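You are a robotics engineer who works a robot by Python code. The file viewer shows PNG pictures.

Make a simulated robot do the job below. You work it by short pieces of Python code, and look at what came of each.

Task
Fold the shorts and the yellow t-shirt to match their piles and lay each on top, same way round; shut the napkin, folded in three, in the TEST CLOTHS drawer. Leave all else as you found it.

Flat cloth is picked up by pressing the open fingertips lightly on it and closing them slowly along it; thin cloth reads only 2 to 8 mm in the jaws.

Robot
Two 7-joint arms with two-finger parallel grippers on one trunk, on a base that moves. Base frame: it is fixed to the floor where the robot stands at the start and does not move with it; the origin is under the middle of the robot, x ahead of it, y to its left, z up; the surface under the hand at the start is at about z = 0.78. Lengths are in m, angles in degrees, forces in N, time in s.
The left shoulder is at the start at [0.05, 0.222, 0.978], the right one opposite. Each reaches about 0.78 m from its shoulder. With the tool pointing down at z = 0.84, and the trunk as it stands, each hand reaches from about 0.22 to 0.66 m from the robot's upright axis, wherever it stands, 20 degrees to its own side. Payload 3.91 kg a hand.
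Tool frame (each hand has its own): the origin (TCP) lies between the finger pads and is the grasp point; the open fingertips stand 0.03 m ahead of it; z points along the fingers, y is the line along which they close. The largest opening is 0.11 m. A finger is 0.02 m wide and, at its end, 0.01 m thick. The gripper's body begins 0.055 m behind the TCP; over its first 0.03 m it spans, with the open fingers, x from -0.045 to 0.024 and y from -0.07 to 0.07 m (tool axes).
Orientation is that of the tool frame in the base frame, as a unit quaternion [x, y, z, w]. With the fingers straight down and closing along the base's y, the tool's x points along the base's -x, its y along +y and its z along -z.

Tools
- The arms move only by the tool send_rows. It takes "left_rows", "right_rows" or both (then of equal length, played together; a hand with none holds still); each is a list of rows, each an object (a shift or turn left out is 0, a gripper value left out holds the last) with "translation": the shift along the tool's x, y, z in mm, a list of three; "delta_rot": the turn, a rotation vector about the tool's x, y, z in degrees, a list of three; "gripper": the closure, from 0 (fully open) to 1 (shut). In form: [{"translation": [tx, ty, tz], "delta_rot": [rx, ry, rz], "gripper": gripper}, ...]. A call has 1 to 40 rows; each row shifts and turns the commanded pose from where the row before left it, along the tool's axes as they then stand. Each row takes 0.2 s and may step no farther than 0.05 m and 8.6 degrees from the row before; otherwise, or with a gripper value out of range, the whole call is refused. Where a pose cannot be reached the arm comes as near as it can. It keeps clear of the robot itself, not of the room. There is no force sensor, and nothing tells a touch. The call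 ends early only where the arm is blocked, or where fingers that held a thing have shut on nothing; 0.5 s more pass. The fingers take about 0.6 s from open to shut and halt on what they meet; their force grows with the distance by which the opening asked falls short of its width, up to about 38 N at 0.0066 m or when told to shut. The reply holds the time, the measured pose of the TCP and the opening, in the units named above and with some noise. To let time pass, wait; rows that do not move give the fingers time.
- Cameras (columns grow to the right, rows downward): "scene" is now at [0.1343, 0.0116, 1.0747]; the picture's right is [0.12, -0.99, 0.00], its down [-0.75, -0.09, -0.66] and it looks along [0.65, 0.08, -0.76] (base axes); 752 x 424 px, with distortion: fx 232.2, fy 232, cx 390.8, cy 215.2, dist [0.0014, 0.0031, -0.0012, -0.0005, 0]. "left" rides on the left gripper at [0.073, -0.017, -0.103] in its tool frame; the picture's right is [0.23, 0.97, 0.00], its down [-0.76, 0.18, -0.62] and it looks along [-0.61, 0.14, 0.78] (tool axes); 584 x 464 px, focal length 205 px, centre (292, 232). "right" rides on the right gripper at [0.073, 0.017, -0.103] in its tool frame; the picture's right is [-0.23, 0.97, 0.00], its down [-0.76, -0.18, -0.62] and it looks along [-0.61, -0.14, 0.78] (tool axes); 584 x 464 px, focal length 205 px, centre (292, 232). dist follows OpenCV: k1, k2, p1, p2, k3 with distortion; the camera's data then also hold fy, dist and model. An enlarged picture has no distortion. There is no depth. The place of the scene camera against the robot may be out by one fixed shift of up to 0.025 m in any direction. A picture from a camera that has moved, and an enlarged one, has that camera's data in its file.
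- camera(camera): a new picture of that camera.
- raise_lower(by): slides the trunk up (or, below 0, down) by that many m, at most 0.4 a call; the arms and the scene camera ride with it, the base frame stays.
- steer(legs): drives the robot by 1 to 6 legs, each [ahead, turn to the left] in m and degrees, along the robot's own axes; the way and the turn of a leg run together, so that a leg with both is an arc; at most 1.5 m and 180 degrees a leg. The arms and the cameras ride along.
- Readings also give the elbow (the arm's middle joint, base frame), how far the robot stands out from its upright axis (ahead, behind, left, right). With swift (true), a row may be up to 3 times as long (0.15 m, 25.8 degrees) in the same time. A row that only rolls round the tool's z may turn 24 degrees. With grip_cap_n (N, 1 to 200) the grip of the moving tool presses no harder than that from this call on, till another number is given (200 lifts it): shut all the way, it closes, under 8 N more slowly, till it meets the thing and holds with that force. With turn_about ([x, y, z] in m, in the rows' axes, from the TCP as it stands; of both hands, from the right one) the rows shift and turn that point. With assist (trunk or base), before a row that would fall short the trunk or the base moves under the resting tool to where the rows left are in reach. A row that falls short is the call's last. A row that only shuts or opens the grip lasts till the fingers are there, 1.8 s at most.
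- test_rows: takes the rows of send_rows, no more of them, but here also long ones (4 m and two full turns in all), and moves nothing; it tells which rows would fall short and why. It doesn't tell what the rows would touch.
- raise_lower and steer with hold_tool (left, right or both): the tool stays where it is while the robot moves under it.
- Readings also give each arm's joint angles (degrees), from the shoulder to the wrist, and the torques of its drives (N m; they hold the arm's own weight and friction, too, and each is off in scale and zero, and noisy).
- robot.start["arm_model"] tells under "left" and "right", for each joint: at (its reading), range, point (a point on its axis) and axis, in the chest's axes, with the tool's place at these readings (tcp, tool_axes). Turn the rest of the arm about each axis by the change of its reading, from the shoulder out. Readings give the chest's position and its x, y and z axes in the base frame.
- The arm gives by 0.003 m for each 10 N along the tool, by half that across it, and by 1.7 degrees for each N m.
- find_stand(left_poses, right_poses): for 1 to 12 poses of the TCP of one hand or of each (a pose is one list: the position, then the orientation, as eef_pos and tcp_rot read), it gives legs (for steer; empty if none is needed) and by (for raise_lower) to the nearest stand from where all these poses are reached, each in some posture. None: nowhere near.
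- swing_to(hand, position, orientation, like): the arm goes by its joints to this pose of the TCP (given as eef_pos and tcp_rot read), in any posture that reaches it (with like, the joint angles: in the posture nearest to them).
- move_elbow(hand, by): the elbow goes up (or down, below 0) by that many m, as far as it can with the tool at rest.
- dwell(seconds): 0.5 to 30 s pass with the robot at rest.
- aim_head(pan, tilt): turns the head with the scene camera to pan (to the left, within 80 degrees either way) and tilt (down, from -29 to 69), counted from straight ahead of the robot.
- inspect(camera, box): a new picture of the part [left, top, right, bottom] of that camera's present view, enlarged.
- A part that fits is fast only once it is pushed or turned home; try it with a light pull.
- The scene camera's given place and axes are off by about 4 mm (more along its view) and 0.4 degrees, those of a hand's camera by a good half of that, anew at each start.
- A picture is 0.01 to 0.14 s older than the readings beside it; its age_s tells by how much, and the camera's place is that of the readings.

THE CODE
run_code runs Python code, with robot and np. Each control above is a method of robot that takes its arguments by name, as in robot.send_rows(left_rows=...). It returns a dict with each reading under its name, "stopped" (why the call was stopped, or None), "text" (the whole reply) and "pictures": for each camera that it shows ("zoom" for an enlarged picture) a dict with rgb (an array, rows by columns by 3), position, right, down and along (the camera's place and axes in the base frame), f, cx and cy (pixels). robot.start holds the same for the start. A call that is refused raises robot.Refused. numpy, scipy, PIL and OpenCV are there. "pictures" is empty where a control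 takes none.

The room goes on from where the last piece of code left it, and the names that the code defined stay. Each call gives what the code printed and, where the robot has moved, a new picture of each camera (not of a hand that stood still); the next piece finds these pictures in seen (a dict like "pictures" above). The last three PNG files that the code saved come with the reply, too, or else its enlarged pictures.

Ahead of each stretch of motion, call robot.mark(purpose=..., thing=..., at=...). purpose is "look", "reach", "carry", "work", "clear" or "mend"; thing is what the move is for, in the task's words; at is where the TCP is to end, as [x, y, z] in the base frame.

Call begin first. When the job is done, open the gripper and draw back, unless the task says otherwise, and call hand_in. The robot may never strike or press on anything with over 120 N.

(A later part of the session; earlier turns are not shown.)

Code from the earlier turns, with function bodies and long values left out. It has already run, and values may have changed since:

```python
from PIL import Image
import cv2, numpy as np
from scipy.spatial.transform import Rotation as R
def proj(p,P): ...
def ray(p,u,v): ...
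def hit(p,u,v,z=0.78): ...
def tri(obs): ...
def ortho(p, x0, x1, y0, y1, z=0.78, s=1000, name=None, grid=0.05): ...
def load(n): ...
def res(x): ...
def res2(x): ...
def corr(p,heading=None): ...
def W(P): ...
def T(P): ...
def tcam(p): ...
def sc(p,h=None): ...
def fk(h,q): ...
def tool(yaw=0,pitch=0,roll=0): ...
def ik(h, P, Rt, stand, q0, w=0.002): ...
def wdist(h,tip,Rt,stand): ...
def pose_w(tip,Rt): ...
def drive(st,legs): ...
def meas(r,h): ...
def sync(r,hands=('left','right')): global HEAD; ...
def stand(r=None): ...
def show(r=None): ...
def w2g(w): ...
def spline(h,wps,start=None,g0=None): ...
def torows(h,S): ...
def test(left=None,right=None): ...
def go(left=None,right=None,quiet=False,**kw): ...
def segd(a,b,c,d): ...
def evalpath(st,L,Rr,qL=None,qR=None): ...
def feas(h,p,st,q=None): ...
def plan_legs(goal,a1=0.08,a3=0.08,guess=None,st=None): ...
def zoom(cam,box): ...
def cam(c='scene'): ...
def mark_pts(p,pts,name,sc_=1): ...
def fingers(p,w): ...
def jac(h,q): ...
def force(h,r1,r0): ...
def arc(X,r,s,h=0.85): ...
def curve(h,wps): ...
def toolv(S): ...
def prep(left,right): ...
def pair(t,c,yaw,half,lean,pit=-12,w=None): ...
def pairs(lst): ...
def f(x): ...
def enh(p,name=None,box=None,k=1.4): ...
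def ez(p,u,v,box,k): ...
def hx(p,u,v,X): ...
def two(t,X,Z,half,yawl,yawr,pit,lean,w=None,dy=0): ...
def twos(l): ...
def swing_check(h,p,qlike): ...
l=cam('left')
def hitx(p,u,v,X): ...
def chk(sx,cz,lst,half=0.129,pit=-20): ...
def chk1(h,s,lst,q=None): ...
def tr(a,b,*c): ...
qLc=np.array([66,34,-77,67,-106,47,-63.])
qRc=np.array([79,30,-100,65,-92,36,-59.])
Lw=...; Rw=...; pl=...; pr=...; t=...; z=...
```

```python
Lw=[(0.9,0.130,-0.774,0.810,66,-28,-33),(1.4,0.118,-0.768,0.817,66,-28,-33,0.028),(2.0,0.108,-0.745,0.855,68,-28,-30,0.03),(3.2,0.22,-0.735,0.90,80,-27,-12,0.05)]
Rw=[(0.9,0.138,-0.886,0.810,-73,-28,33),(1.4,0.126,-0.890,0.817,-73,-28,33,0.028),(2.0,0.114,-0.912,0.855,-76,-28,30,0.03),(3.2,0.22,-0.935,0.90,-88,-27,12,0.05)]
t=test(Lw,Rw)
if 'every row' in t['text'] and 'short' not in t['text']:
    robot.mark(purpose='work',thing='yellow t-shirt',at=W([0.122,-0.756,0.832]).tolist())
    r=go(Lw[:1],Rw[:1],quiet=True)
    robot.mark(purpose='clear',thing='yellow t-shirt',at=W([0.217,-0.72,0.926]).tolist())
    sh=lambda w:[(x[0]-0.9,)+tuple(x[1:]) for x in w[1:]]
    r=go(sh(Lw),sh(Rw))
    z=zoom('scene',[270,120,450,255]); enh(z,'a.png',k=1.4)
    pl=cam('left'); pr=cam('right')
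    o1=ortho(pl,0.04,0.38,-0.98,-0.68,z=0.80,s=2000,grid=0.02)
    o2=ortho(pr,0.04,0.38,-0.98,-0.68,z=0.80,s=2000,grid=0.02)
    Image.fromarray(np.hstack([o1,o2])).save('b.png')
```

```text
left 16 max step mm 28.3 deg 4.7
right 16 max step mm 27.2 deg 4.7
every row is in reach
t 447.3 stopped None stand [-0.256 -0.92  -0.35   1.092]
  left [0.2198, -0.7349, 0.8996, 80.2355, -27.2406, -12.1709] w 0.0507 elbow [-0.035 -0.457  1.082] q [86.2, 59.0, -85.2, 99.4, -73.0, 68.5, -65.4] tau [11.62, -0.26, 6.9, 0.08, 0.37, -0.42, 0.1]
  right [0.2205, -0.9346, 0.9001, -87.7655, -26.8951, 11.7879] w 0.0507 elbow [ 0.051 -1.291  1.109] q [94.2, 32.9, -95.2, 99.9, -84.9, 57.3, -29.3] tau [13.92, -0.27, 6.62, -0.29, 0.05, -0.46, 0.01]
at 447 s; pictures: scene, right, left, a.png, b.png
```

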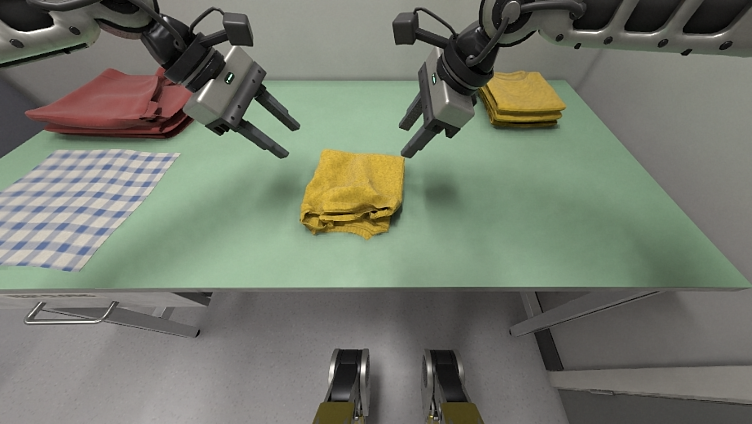

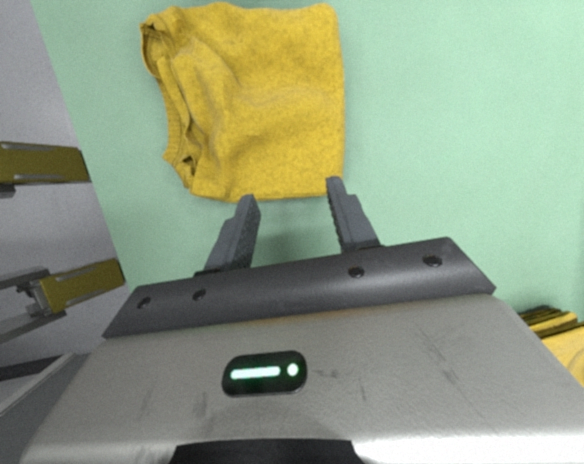

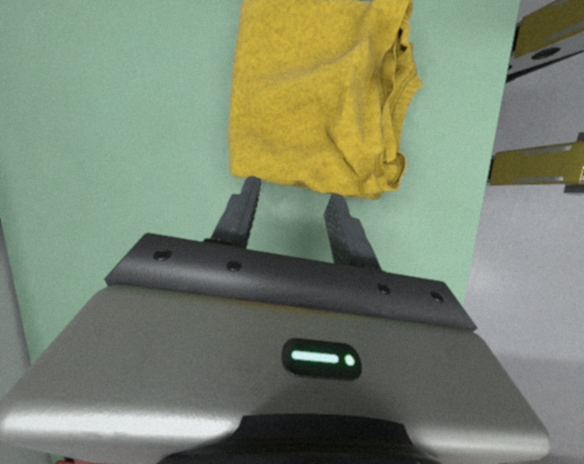

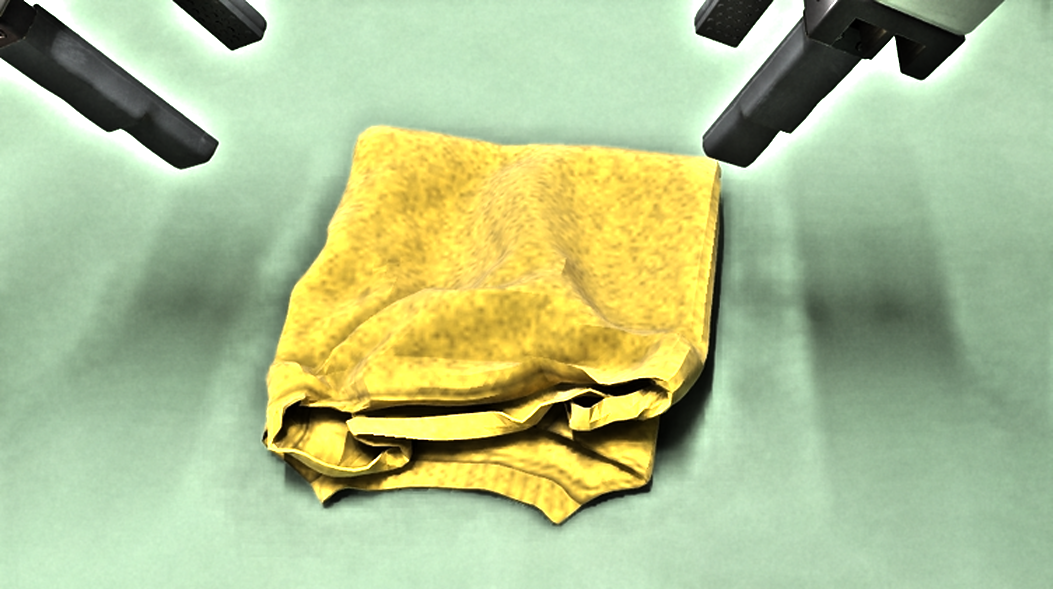

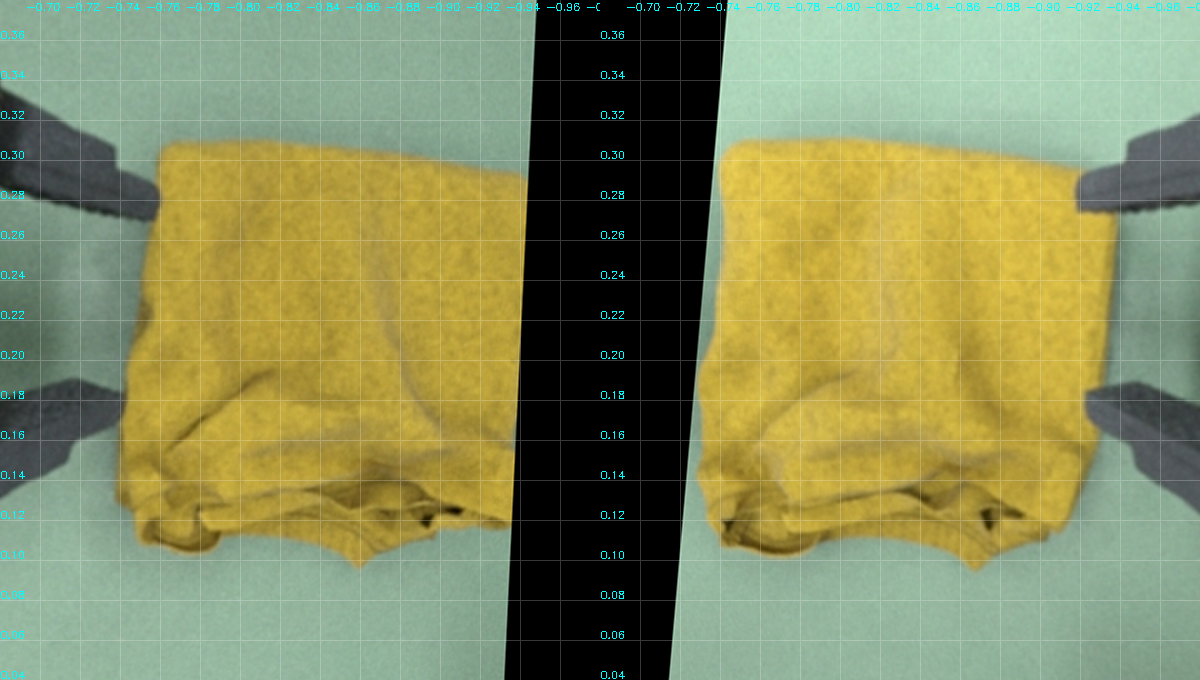

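```python
zp1=zoom('scene',[470,60,580,135]); enh(zp1,'a.png',k=1.3)
o=ortho(zp1,0.38,0.70,-1.42,-1.12,z=0.835,s=2600,name='b.png',grid=0.02)
for s in ([-0.135,-1.02,-8,1.09],[-0.135,-1.03,-10,1.09],[-0.135,-1.04,-10,1.06]):
    print(s)
    chk1('left',s,[(0.632,-1.202,1.04,90,-30,-80),(0.54,-1.202,0.945,90,-30,-68),(0.45,-1.202,0.86,90,-30,-55)],q=qLc); chk1('right',s,[(0.632,-1.332,1.04,-90,-8,80),(0.54,-1.332,0.945,-90,-8,68),(0.45,-1.332,0.86,-90,-8,55)],q=qRc)
s=stand()
chk1('left',s,[(0.295,-0.777,0.79,87,-28,10)]); chk1('right',s,[(0.285,-0.907,0.788,-95,-10,-10)]);
```

```text
[-0.135, -1.02, -8, 1.09]
left (0.632, -1.202, 1.04, 90, -30, -80) e 0.0 [82, -8, -68, 31, -160, 19, -39] elb [0.23, -0.9, 1.06] wd 0.575
left (0.54, -1.202, 0.945, 90, -30, -68) e 0.0 [88, 6, -103, 67, -161, 36, 6] elb [0.24, -0.84, 1.08] wd 0.511
left (0.45, -1.202, 0.86, 90, -30, -55) e 0.0 [83, 9, -104, 83, -159, 46, 12] elb [0.24, -0.82, 1.05] wd 0.466
right (0.632, -1.332, 1.04, -90, -8, 80) e 0.0 [87, 29, -86, 51, -121, 12, -61] elb [0.13, -1.41, 1.08] wd 0.546
right (0.54, -1.332, 0.945, -90, -8, 68) e 0.0 [76, 45, -80, 80, -139, 27, -44] elb [0.07, -1.47, 1.04] wd 0.473
right (0.45, -1.332, 0.86, -90, -8, 55) e 0.0 [70, 56, -83, 97, -138, 34, -39] elb [0.02, -1.5, 1.03] wd 0.418
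[-0.135, -1.03, -10, 1.09]
left (0.632, -1.202, 1.04, 90, -30, -80) e 0.0 [84, 1, -77, 41, -161, 22, -27] elb [0.24, -0.89, 1.06] wd 0.562
left (0.54, -1.202, 0.945, 90, -30, -68) e 0.2 [95, 9, -113, 72, -161, 35, 18] elb [0.25, -0.84, 1.11] wd 0.498
left (0.45, -1.202, 0.86, 90, -30, -55) e 0.0 [90, 12, -114, 87, -159, 45, 23] elb [0.25, -0.83, 1.08] wd 0.453
right (0.632, -1.332, 1.04, -90, -8, 80) e 0.0 [88, 24, -87, 48, -120, 11, -61] elb [0.13, -1.41, 1.08] wd 0.552
right (0.54, -1.332, 0.945, -90, -8, 68) e 0.0 [76, 41, -80, 79, -140, 27, -43] elb [0.07, -1.48, 1.04] wd 0.478
right (0.45, -1.332, 0.86, -90, -8, 55) e 0.0 [71, 51, -84, 96, -139, 35, -39] elb [0.03, -1.51, 1.03] wd 0.423
[-0.135, -1.04, -10, 1.06]
left (0.632, -1.202, 1.04, 90, -30, -80) e 0.0 [82, 2, -66, 44, -157, 27, -41] elb [0.24, -0.89, 1.03] wd 0.557
left (0.54, -1.202, 0.945, 90, -30, -68) e 0.0 [76, 13, -77, 75, -161, 44, -19] elb [0.24, -0.83, 0.99] wd 0.489
left (0.45, -1.202, 0.86, 90, -30, -55) e 0.0 [68, 17, -79, 91, -160, 56, -11] elb [0.23, -0.81, 0.95] wd 0.44
right (0.632, -1.332, 1.04, -90, -8, 80) e 0.0 [92, 24, -89, 48, -119, 14, -59] elb [0.13, -1.42, 1.07] wd 0.55
right (0.54, -1.332, 0.945, -90, -8, 68) e 0.0 [82, 41, -85, 80, -138, 29, -41] elb [0.08, -1.49, 1.03] wd 0.473
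right (0.45, -1.332, 0.86, -90, -8, 55) e 0.0 [78, 51, -88, 98, -136, 38, -37] elb [0.03, -1.52, 1.02] wd 0.414
left (0.295, -0.777, 0.79, 87, -28, 10) e 0.0 [77, 26, -87, 48, -67, 81, -73] elb [0.06, -0.58, 1.03] wd 0.551
right (0.285, -0.907, 0.788, -95, -10, -10) e 0.0 [82, -2, -96, 37, -76, 81, -47] elb [0.09, -1.11, 1.05] wd 0.568
at 447 s; pictures: a.png, b.png
```

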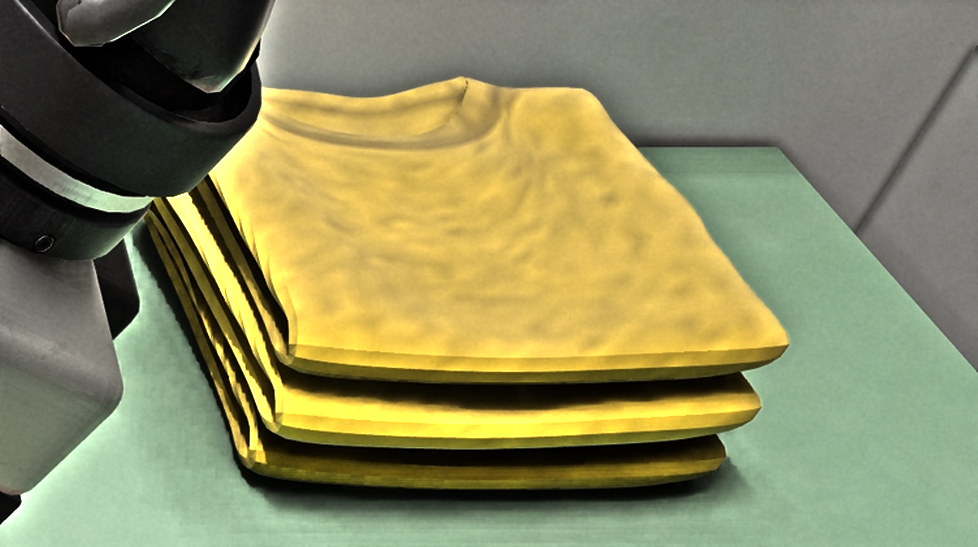

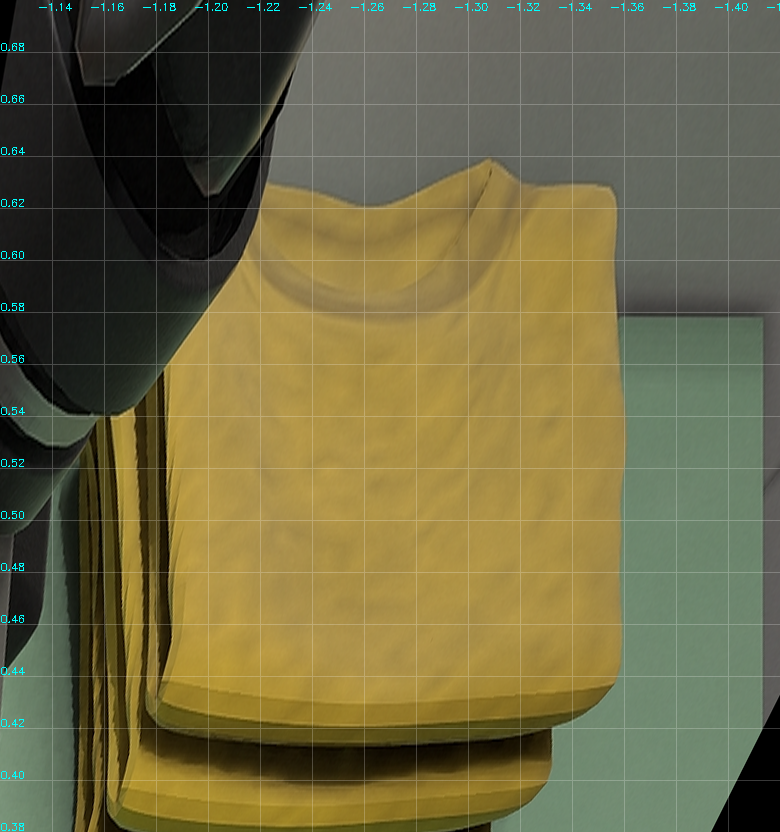

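```python
Lw=[(0.9,0.283,-0.772,0.85,86,-28,4,0.045),(1.5,0.2925,-0.783,0.81,87,-28,10,0.045),(2.0,0.2925,-0.783,0.788,87,-28,10,0.045),(2.2,0.2925,-0.783,0.7878,87,-28,10,0.045),(3.6,0.2745,-0.782,0.787,87,-28,10,0.0),(3.9,0.274,-0.782,0.7875,87,-28,10,0.0),(4.7,0.266,-0.781,0.835,87,-28,2,0.0)]
Rw=[(0.9,0.273,-0.915,0.85,-93,-14,-4,0.045),(1.5,0.2815,-0.906,0.81,-96,-11,-10,0.045),(2.0,0.2815,-0.906,0.785,-96,-11,-10,0.045),(2.2,0.2815,-0.906,0.7848,-96,-11,-10,0.045),(3.6,0.2635,-0.904,0.784,-96,-11,-10,0.0),(3.9,0.263,-0.904,0.7845,-96,-11,-10,0.0),(4.7,0.255,-0.904,0.832,-96,-11,-2,0.0)]
t=test(Lw,Rw)
if 'every row' in t['text'] and 'short' not in t['text']:
    robot.mark(purpose='reach',thing='yellow t-shirt',at=W([0.279,-0.768,0.813]).tolist())
    r=go(Lw,Rw)
    zl6=zoom('left',[230,20,480,219]); enh(zl6,'a.png',k=1.6)
    zr6=zoom('right',[110,20,360,219]); enh(zr6,'b.png',k=1.6)
    zs6=zoom('scene',[280,120,440,250]); enh(zs6,'c.png',k=1.3)
```

```text
left 24 max step mm 24.5 deg 4.5
right 24 max step mm 21.1 deg 5.6
every row is in reach
t 452.9 stopped None stand [-0.256 -0.92  -0.35   1.092]
  left [0.2657, -0.7809, 0.8356, 87.0781, -28.0399, 2.0431] w 0.0081 elbow [ 0.033 -0.527  1.059] q [81.9, 39.8, -88.7, 75.1, -69.4, 71.9, -62.0] tau [13.75, -0.38, 6.55, 0.2, 0.54, -0.21, -0.08]
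  right [0.2554, -0.9037, 0.8323, -96.1056, -10.9377, -2.0028] w 0.0073 elbow [ 0.088 -1.175  1.092] q [90.6, 9.3, -100.1, 67.4, -78.7, 72.2, -27.8] tau [15.55, -0.73, 5.44, -0.29, 0.17, -0.05, -0.08]
at 453 s; pictures: scene, right, left, a.png, b.png, c.png
```

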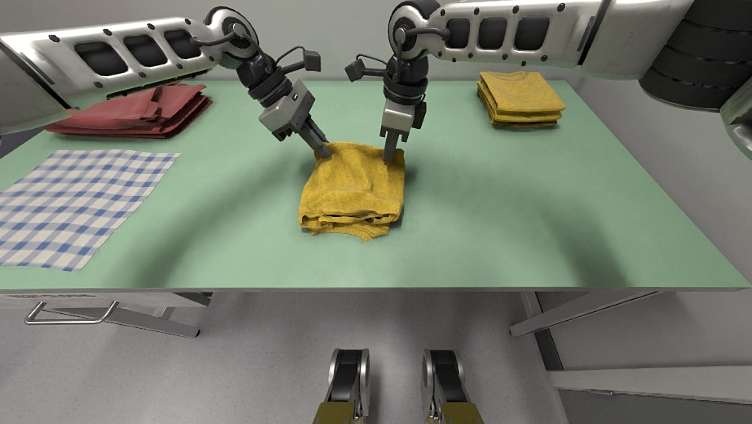

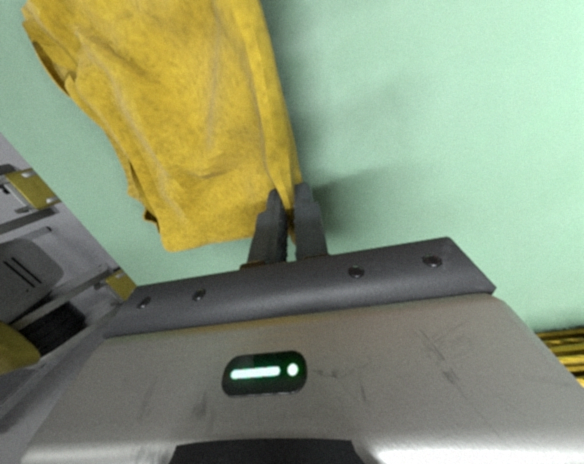

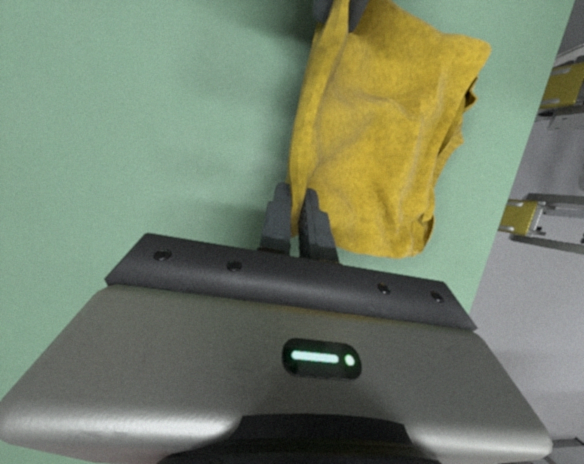

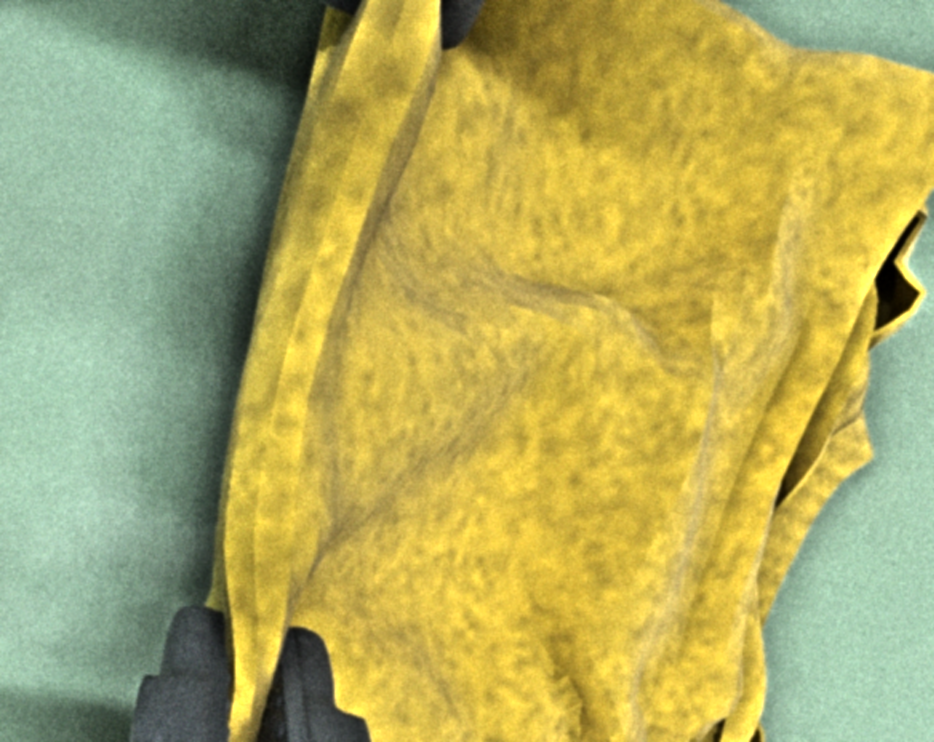

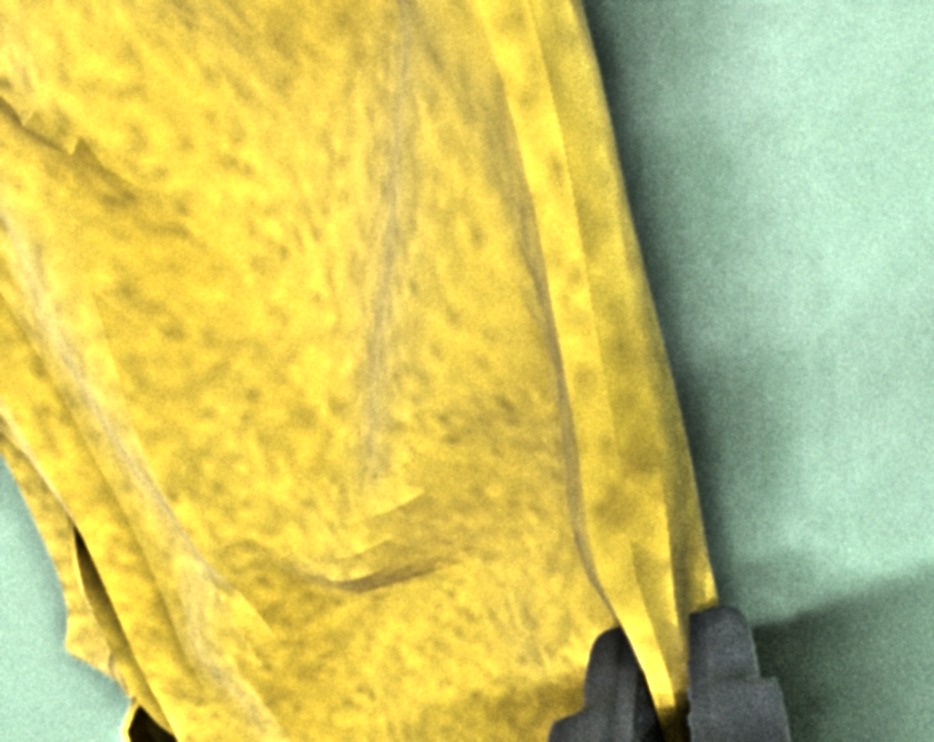

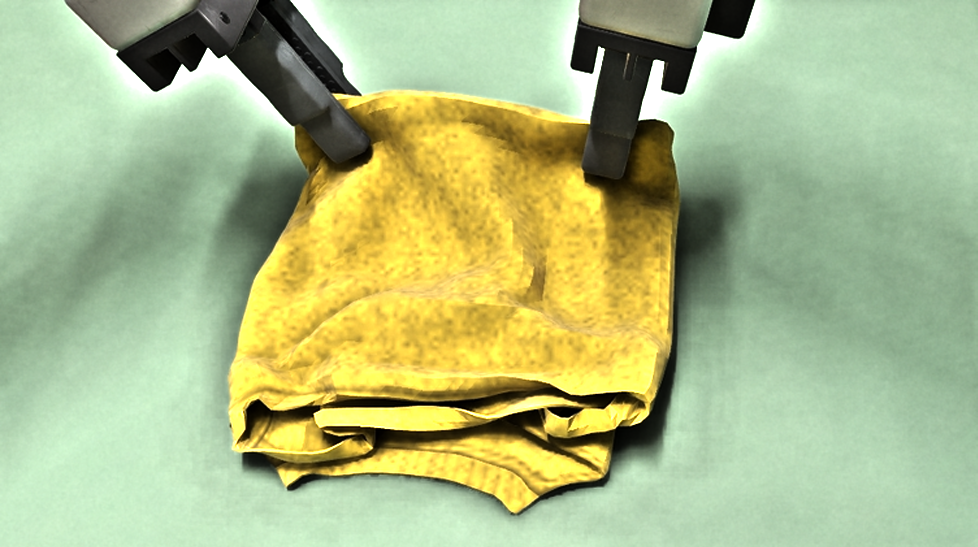

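```python
zr7=zoom('right',[0,150,200,440]); enh(zr7,'a.png',k=1.6)
Image.fromarray(cv2.resize(l['rgb'][0:260,330:584],None,fx=3,fy=3,interpolation=cv2.INTER_CUBIC)).save('b.png')
print(l['position'],l['along'],zr7['position'],zr7['along'])
print(robot.start['text'][-900:])
```

```text
[ 0.094 -0.955  0.981] [ 0.055  0.301 -0.952] [ 0.282 -0.859  0.976] [-0.218 -0.428 -0.877]
time: 0.0
left_eef_pos: [0.4872, 0.2801, 0.8686]
left_tcp_rot: [-0.002, 1.0, -0.002, 0.001]
left_gripper_width: 0.11
left_joint angles: [99.9, 50.8, -89.2, 88.3, -83.9, 98.5, -141.8]
left_joint torques: [12.45, -1.48, 6.24, -0.23, 0.08, 0.0, 0.01]
left_elbow: [0.251, 0.44, 1.013]
right_eef_pos: [0.4494, -0.1221, 0.8856]
right_tcp_rot: [0.0, 1.0, 0.0, 0.0]
right_gripper_width: 0.11
right_joint angles: [96.9, 32.7, -80.8, 95.5, -82.8, 102.2, -115.9]
right_joint torques: [13.94, -0.46, 5.8, -0.41, 0.04, 0.01, 0.0]
right_elbow: [0.309, -0.366, 1.012]
trunk travel left (down, up): [-0.22, 0.263]
robot x, y, heading: [-0.0002, -0.0012, -0.1]
stands out: [0.53, 0.29, 0.5, 0.43]
chest position: [0.0, 0.0, 0.9777]
chest axes: [[1.0, 0.0, 0.0], [0.0, 1.0, 0.0], [0.0, 0.0, 1.0]]
head pan, tilt: [7.0, 49.1]
at 453 s; pictures: a.png, b.png
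```

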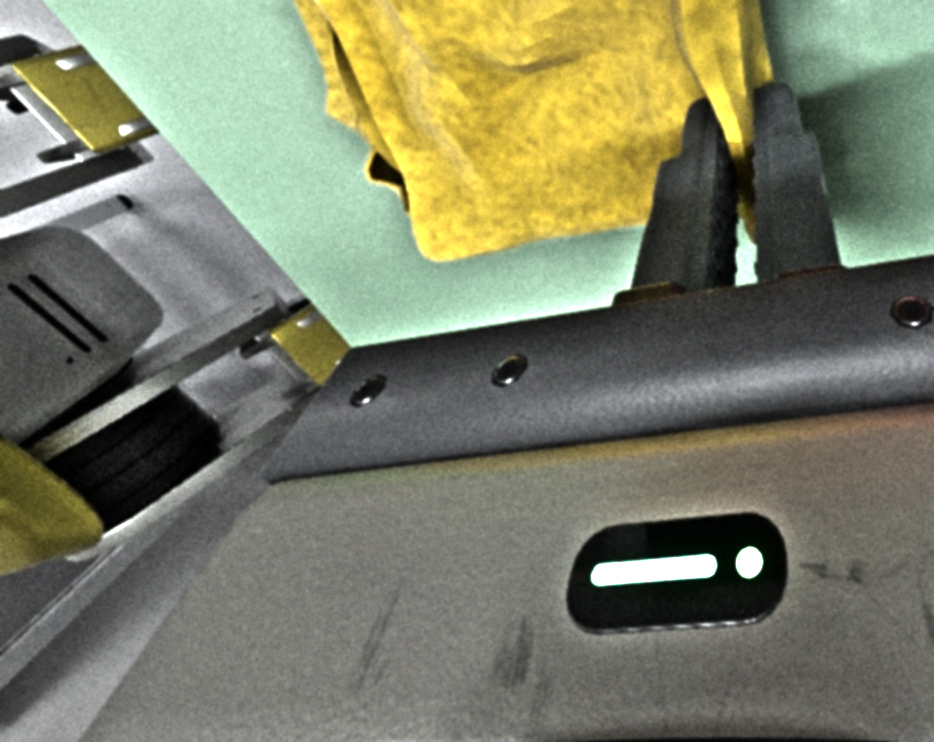

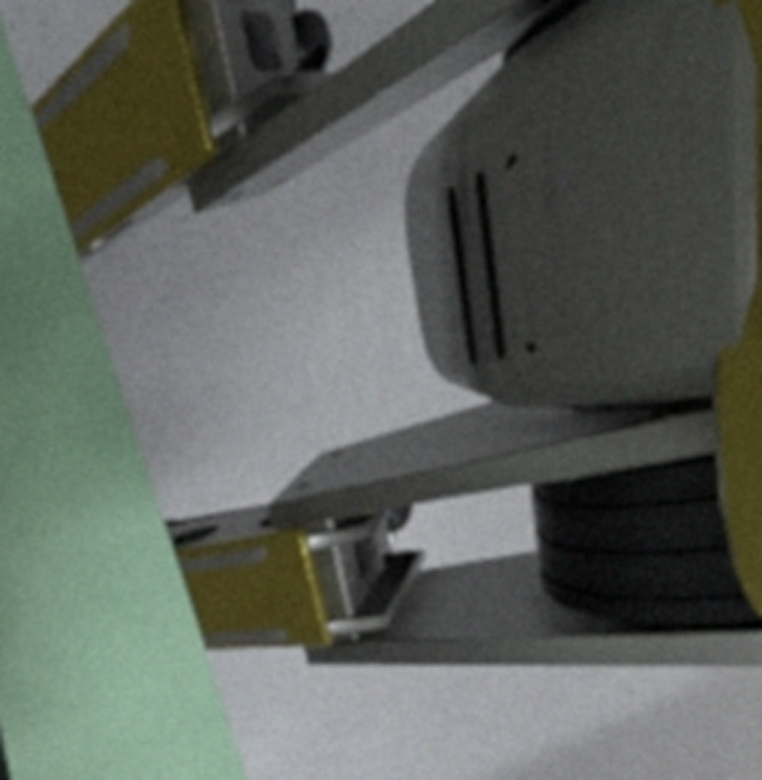

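```python
def tochest(p,s):
    q=dict(p); Rs=R.from_euler('z',s[2],degrees=True).inv()
    q['position']=Rs.apply(p['position']-np.array([s[0],s[1],s[3]]))
    for k in('right','down','along'): q[k]=Rs.apply(p[k])
    return q
a=tochest(l,[-0.153,-0.922,-0.65,1.115]); b=tochest(zr7,stand())
f=lambda u,v:(a,330+u/3,v/3); g=lambda u,v:(b,u/1.6,v/1.6)
print('dot',tr(f(513,161),g(70,360)))
print('slot R',tr(f(481,174),g(88,351)),'slot L',tr(f(502,356),g(12,286)))
print('thigh R',tr(f(212,150),g(272,335)),'thigh L',tr(f(305,532),g(92,150)))
for nm,(u,v) in {'hipL drum':(535,560),'plate outer':(310,660),'plate outer2':(760,660),'yellow':(720,450)}.items():
    d=ray(a,330+u/3,v/3); print(nm,[np.round(a['position']+d*(zz-a['position'][2])/d[2],3).tolist() for zz in(-0.25,-0.31,-0.37)])
```

```text
dot ([0.017, -0.0291, -0.3405], [[2.1, 2.0], [3.4, 0.9]])
slot R ([0.0174, -0.0299, -0.3496], [[1.9, 2.0], [3.2, 1.0]]) slot L ([0.0158, 0.0263, -0.3509], [[2.2, 1.5], [4.0, 0.8]])
thigh R ([0.0521, -0.0848, -0.4159], [[0.5, 0.8], [0.7, 0.5]]) thigh L ([0.0436, 0.0829, -0.4223], [[2.7, 2.3], [6.6, 2.2]])
hipL drum [[0.123, 0.04, -0.25], [0.058, 0.077, -0.31], [-0.006, 0.113, -0.37]]
plate outer [[0.171, 0.04, -0.25], [0.132, 0.075, -0.31], [0.093, 0.111, -0.37]]
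plate outer2 [[0.076, 0.087, -0.25], [-0.013, 0.148, -0.31], [-0.102, 0.208, -0.37]]
yellow [[0.084, 0.035, -0.25], [-0.0, 0.069, -0.31], [-0.085, 0.103, -0.37]]
at 453 s; pictures: none, as the robot has not moved
```

```python
for s in ([-0.122,-0.995,-12,1.09],):
    print(s)
    chk1('left',s,[(0.632,-1.206,1.04,90,-30,-70),(0.54,-1.206,0.945,90,-30,-62),(0.45,-1.206,0.86,90,-30,-55)],q=qLc); chk1('right',s,[(0.632,-1.33,1.04,-90,-10,70),(0.54,-1.33,0.945,-90,-10,62),(0.45,-1.33,0.86,-90,-10,55)],q=qRc)
legs=plan_legs([-0.122,-0.995,-12],0.04,0.04); print(legs)
Lw=[(0.9,0.250,-0.7805,0.91,87,-28,-10),(1.8,0.245,-0.780,0.99,87,-29,-28),(2.8,0.25,-0.780,1.075,87,-30,-46)]
Rw=[(0.9,0.241,-0.904,0.908,-95,-11,10),(1.8,0.237,-0.904,0.989,-94,-10,28),(2.8,0.243,-0.904,1.075,-93,-10,46)]
t=test(Lw,Rw)
if 'every row' in t['text'] and 'short' not in t['text']:
    robot.mark(purpose='carry',thing='yellow t-shirt',at=W([0.43,-1.19,0.875]).tolist())
    r=go(Lw,Rw)
    zs6=zoom('scene',[250,30,480,230]); enh(zs6,'c.png',k=1.4)
```

```text
[-0.122, -0.995, -12, 1.09]
left (0.632, -1.206, 1.04, 90, -30, -70) e 0.0 [87, -4, -77, 35, -141, 29, -39] elb [0.25, -0.89, 1.08] wd 0.57
left (0.54, -1.206, 0.945, 90, -30, -62) e 0.0 [75, 7, -76, 68, -158, 47, -19] elb [0.26, -0.83, 1.02] wd 0.507
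left (0.45, -1.206, 0.86, 90, -30, -55) e 0.0 [79, 10, -99, 84, -161, 52, 11] elb [0.26, -0.82, 1.03] wd 0.461
right (0.632, -1.33, 1.04, -90, -10, 70) e 0.0 [90, 21, -81, 38, -83, 26, -101] elb [0.14, -1.37, 1.09] wd 0.567
right (0.54, -1.33, 0.945, -90, -10, 62) e 0.0 [80, 41, -81, 74, -115, 29, -66] elb [0.07, -1.45, 1.05] wd 0.492
right (0.45, -1.33, 0.86, -90, -10, 55) e 0.0 [69, 53, -80, 93, -128, 31, -52] elb [0.01, -1.48, 1.02] wd 0.431
[[0.04, -36.809885714478696], [0.07632901472512259, 0.0], [0.04, 25.1598857144787]]
left 14 max step mm 19.7 deg 4.4
right 14 max step mm 19.8 deg 4.4
every row is in reach
t 456.2 stopped None stand [-0.256 -0.92  -0.35   1.092]
  left [0.2496, -0.7798, 1.0749, 87.0929, -29.7955, -46.058] w 0.0078 elbow [-0.053 -0.447  1.123] q [99.9, 62.4, -78.5, 115.5, -90.5, 54.8, -47.6] tau [9.7, -1.56, 6.52, -0.91, -0.25, -0.95, 0.06]
  right [0.2433, -0.9034, 1.0754, -93.0469, -9.9395, 45.8377] w 0.0073 elbow [ 0.034 -1.217  1.25 ] q [123.6, 17.3, -99.6, 105.4, -105.5, 72.6, 2.4] tau [12.05, 1.8, 4.91, -3.0, -0.76, -0.21, -0.01]
at 456 s; pictures: scene, right, left, c.png
```

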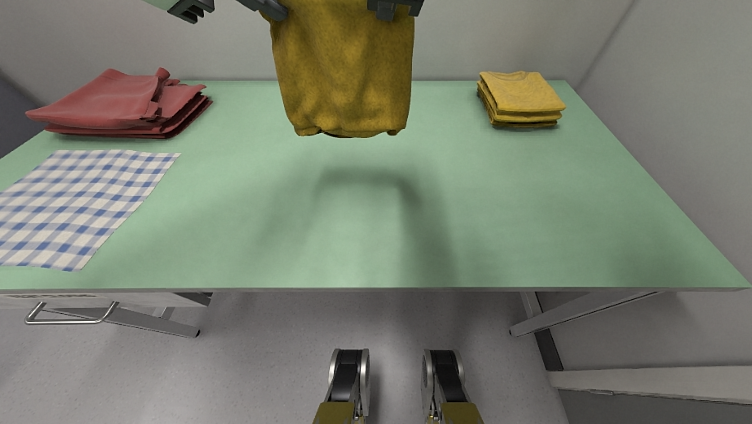

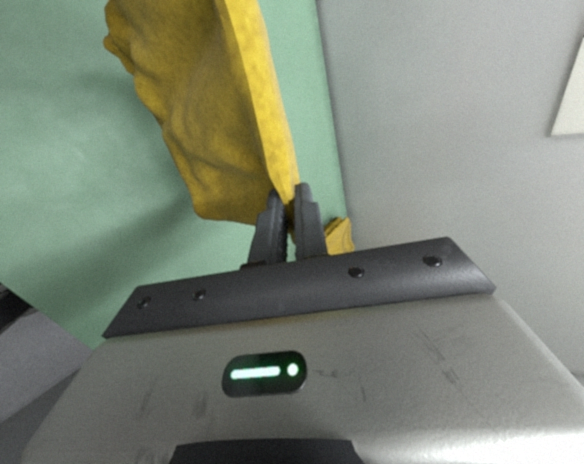

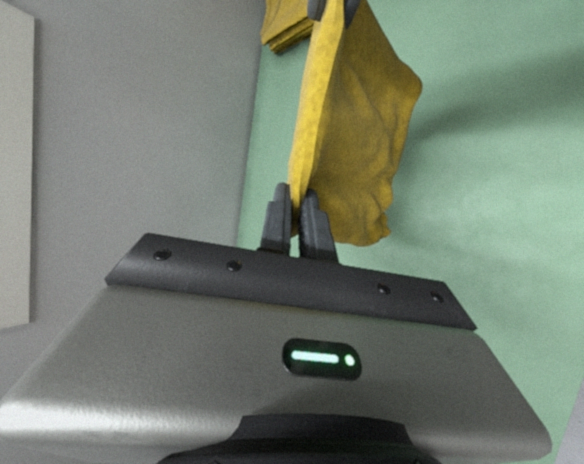

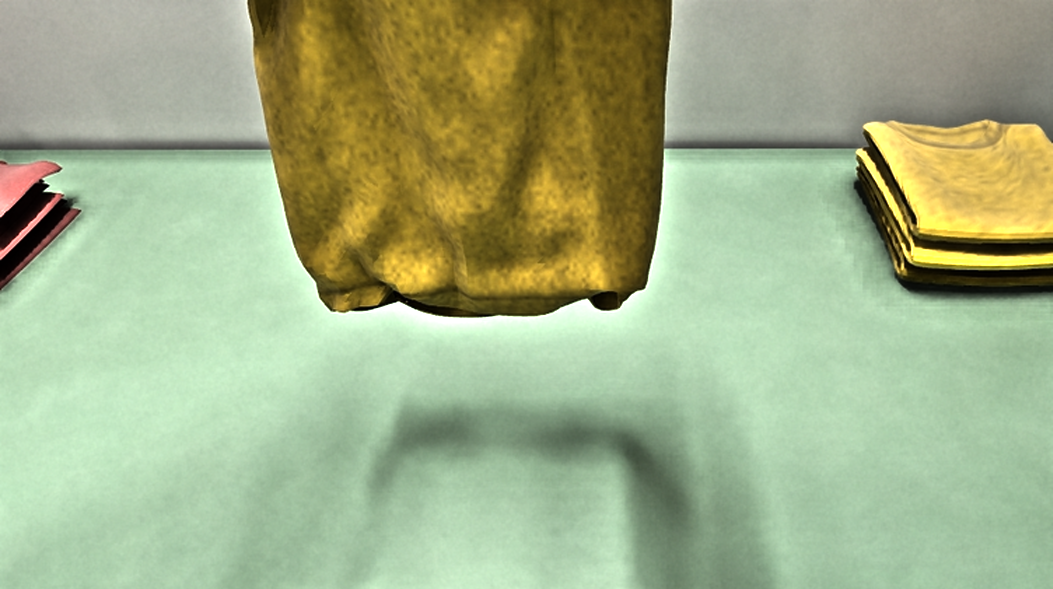

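```python
pl=tcam(seen['left']); pr=tcam(seen['right'])
print('bl',tr((zs6,330/1.4,309/1.4),(pr,105,42),(pl,383,240)))
print('br',tr((zs6,645/1.4,290/1.4),(pr,198,215),(pl,422,86)))
robot.mark(purpose='carry',thing='yellow t-shirt',at=W([0.43,-1.19,0.875]).tolist())
r=robot.steer(legs=legs); sync(r); show(r)
```

```text
bl ([0.2204, -0.7529, 0.9129], [[1.9, 0.3], [1.2, -3.2], [2.0, 0.0]])
br ([0.213, -0.9295, 0.9283], [[-6.1, 2.2], [2.3, 3.5], [-0.7, 0.1]])
t 461.7 stopped stopped in leg 2: the robot was blocked (the scanner: something stands in the base's way); the commanded pose is now the measured one stand [ -0.176  -0.965 -37.15    1.092]
  left [0.3135, -1.156, 1.0751, 50.2618, -30.2482, -45.9543] w 0.0075 elbow [ 0.271 -0.707  1.122] q [99.7, 62.6, -78.3, 115.4, -90.0, 54.7, -48.1] tau [10.19, -1.71, 6.5, -1.34, -0.16, -0.8, -0.03]
  right [0.2346, -1.2514, 1.0749, -129.8702, -9.9553, 45.8883] w 0.0073 elbow [-0.12  -1.376  1.249] q [123.5, 17.3, -99.6, 105.3, -105.5, 72.6, 2.3] tau [12.26, 1.54, 5.13, -2.78, -0.74, -0.1, 0.01]
at 462 s; pictures: scene, right, left
```

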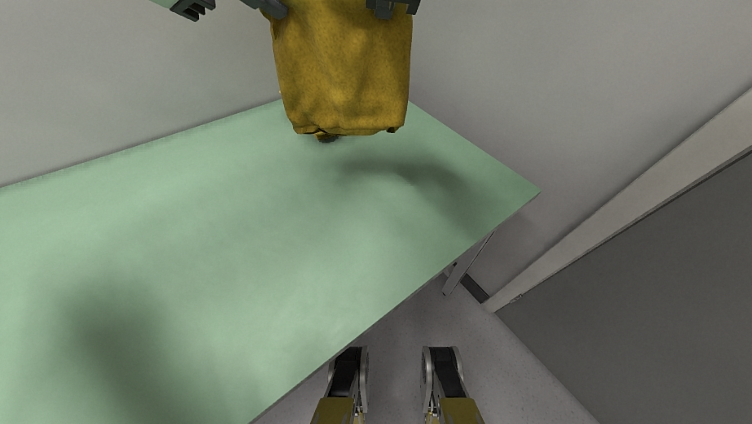

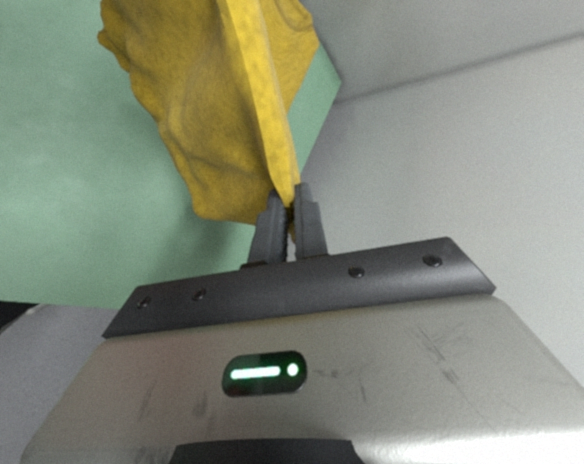

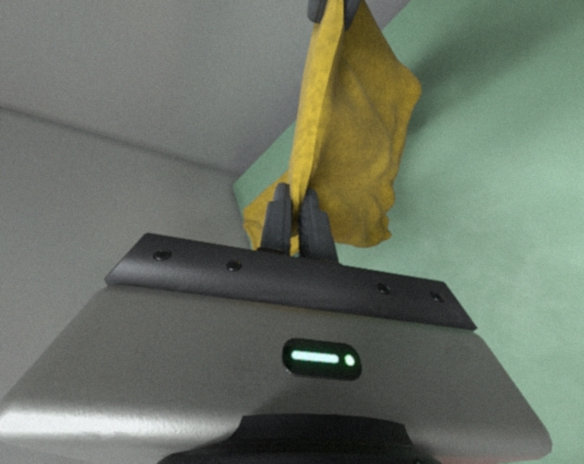

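```python
print(r['text'])
zs7=zoom('scene',[250,220,560,424]); enh(zs7,'c.png',k=1.4)
```

```text
time: 461.7
left_eef_pos: [0.8316, -0.7845, 1.0931]
left_tcp_rot: [-0.32, 0.835, -0.445, -0.039]
left_gripper_width: 0.0075
left_joint angles: [99.7, 62.6, -78.3, 115.4, -90.0, 54.7, -48.1]
left_joint torques: [10.19, -1.71, 6.5, -1.34, -0.16, -0.8, -0.03]
left_elbow: [0.759, -0.364, 1.122]
right_eef_pos: [0.7471, -0.9012, 1.0955]
right_tcp_rot: [0.799, 0.453, 0.25, 0.308]
right_gripper_width: 0.0073
right_joint angles: [123.5, 17.3, -99.6, 105.3, -105.5, 72.6, 2.3]
right_joint torques: [12.26, 1.54, 5.13, -2.78, -0.74, -0.1, 0.01]
right_elbow: [0.424, -1.063, 1.249]
trunk travel left (down, up): [-0.334, 0.148]
robot x, y, heading: [0.3346, -0.6581, -32.4]
stands out: [0.52, 0.29, 0.54, 0.35]
chest position: [0.3327, -0.6595, 1.0921]
chest axes: [[0.8445, -0.5356, -0.0001], [0.5356, 0.8445, 0.0], [0.0001, 0.0, 1.0]]
head pan, tilt: [-0.1, 55.0]
stopped in leg 2: the robot was blocked (the scanner: something stands in the base's way); the commanded pose is now the measured one
at 462 s; pictures: c.png
```

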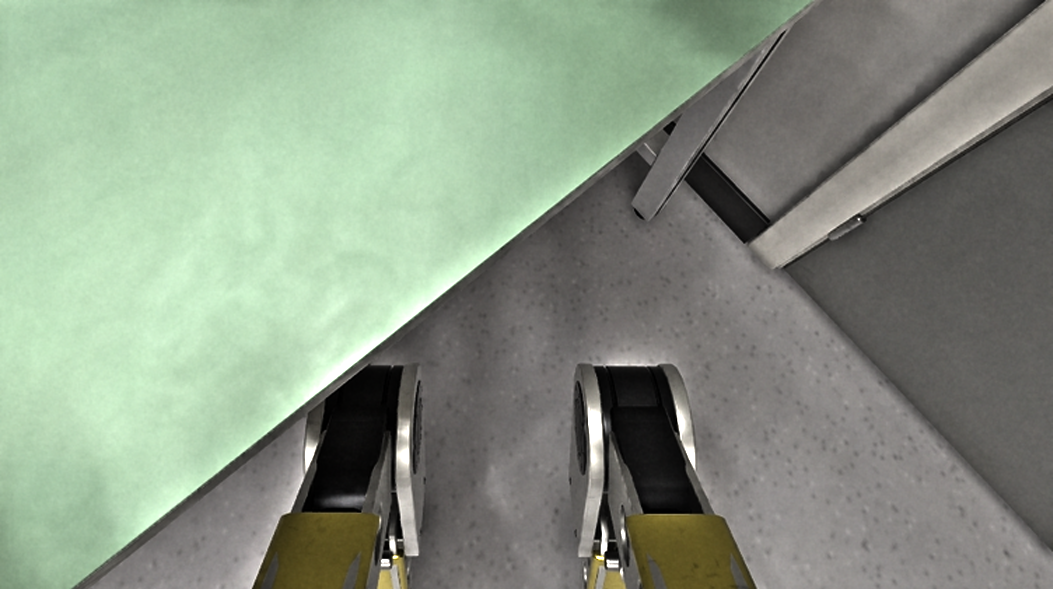

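```python
lg=[[0,9],[0.046,16]]
s=np.r_[drive(stand()[:3],lg),1.092]; print(s)
chk1('left',s,[(0.612,-1.206,1.05,90,-30,-76),(0.54,-1.206,0.955,90,-30,-66),(0.45,-1.206,0.86,90,-30,-55)],q=qLc); chk1('right',s,[(0.612,-1.33,1.05,-90,-6,76),(0.54,-1.33,0.955,-90,-6,66),(0.45,-1.33,0.86,-90,-6,55)],q=qRc)
r=robot.steer(legs=lg); sync(r); show(r)
```

```text
[ -0.133  -0.981 -12.15    1.092]
left (0.612, -1.206, 1.05, 90, -30, -76) e 0.0 [84, -4, -72, 39, -158, 30, -31] elb [0.24, -0.88, 1.07] wd 0.565
left (0.54, -1.206, 0.955, 90, -30, -66) e 0.0 [79, 5, -83, 63, -161, 42, -12] elb [0.25, -0.83, 1.04] wd 0.519
left (0.45, -1.206, 0.86, 90, -30, -55) e 0.0 [76, 8, -95, 79, -161, 51, 6] elb [0.25, -0.82, 1.02] wd 0.478
right (0.612, -1.33, 1.05, -90, -6, 76) e 0.0 [93, 27, -94, 49, -100, 14, -74] elb [0.11, -1.38, 1.1] wd 0.55
right (0.54, -1.33, 0.955, -90, -6, 66) e 0.0 [83, 41, -88, 73, -126, 24, -52] elb [0.06, -1.43, 1.07] wd 0.495
right (0.45, -1.33, 0.86, -90, -6, 55) e 0.0 [76, 52, -90, 91, -134, 30, -43] elb [0.01, -1.47, 1.04] wd 0.44
t 464.0 stopped None stand [ -0.134  -0.983 -12.55    1.092]
  left [0.3902, -0.9479, 1.0752, 74.8692, -30.0079, -45.8971] w 0.0075 elbow [ 0.163 -0.559  1.122] q [99.7, 62.5, -78.2, 115.3, -89.9, 54.9, -48.2] tau [9.8, -1.7, 6.49, -1.6, -0.13, -0.84, 0.13]
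  right [0.3586, -1.068, 1.0746, -105.1689, -9.986, 45.8827] w 0.0073 elbow [ 0.089 -1.33   1.249] q [123.4, 17.3, -99.6, 105.4, -105.6, 72.6, 2.4] tau [12.77, 1.71, 5.41, -2.71, -0.71, -0.06, 0.03]
at 464 s; pictures: scene, right, left
```

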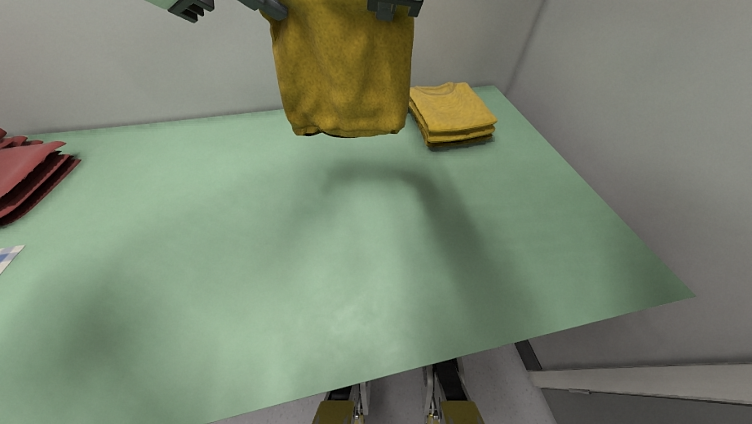

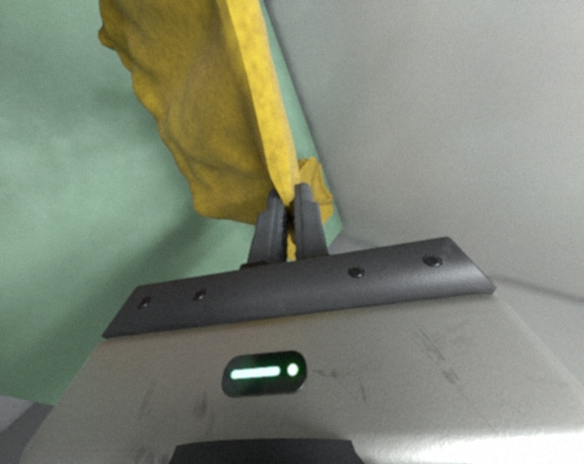

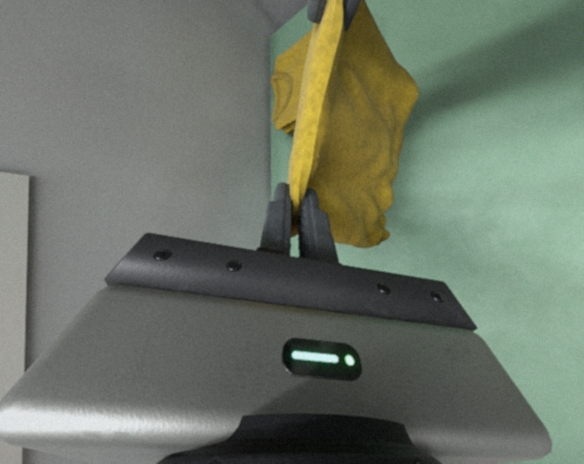

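```python
zp2=zoom('scene',[400,75,510,155]); enh(zp2,'a.png',k=1.3)
o=ortho(zp2,0.38,0.70,-1.42,-1.12,z=0.835,s=2600,name='b.png',grid=0.02)
Lw=[(1.2,0.50,-1.10,1.078,83,-30,-60),(2.6,0.608,-1.206,1.072,90,-30,-76)]
Rw=[(1.2,0.484,-1.223,1.078,-97,-8,60),(2.6,0.608,-1.33,1.072,-90,-6,76)]
t=test(Lw,Rw)
```

```text
left 13 max step mm 36.5 deg 3.1
right 13 max step mm 38.9 deg 3.0
every row is in reach
at 465 s; pictures: scene, a.png, b.png
```

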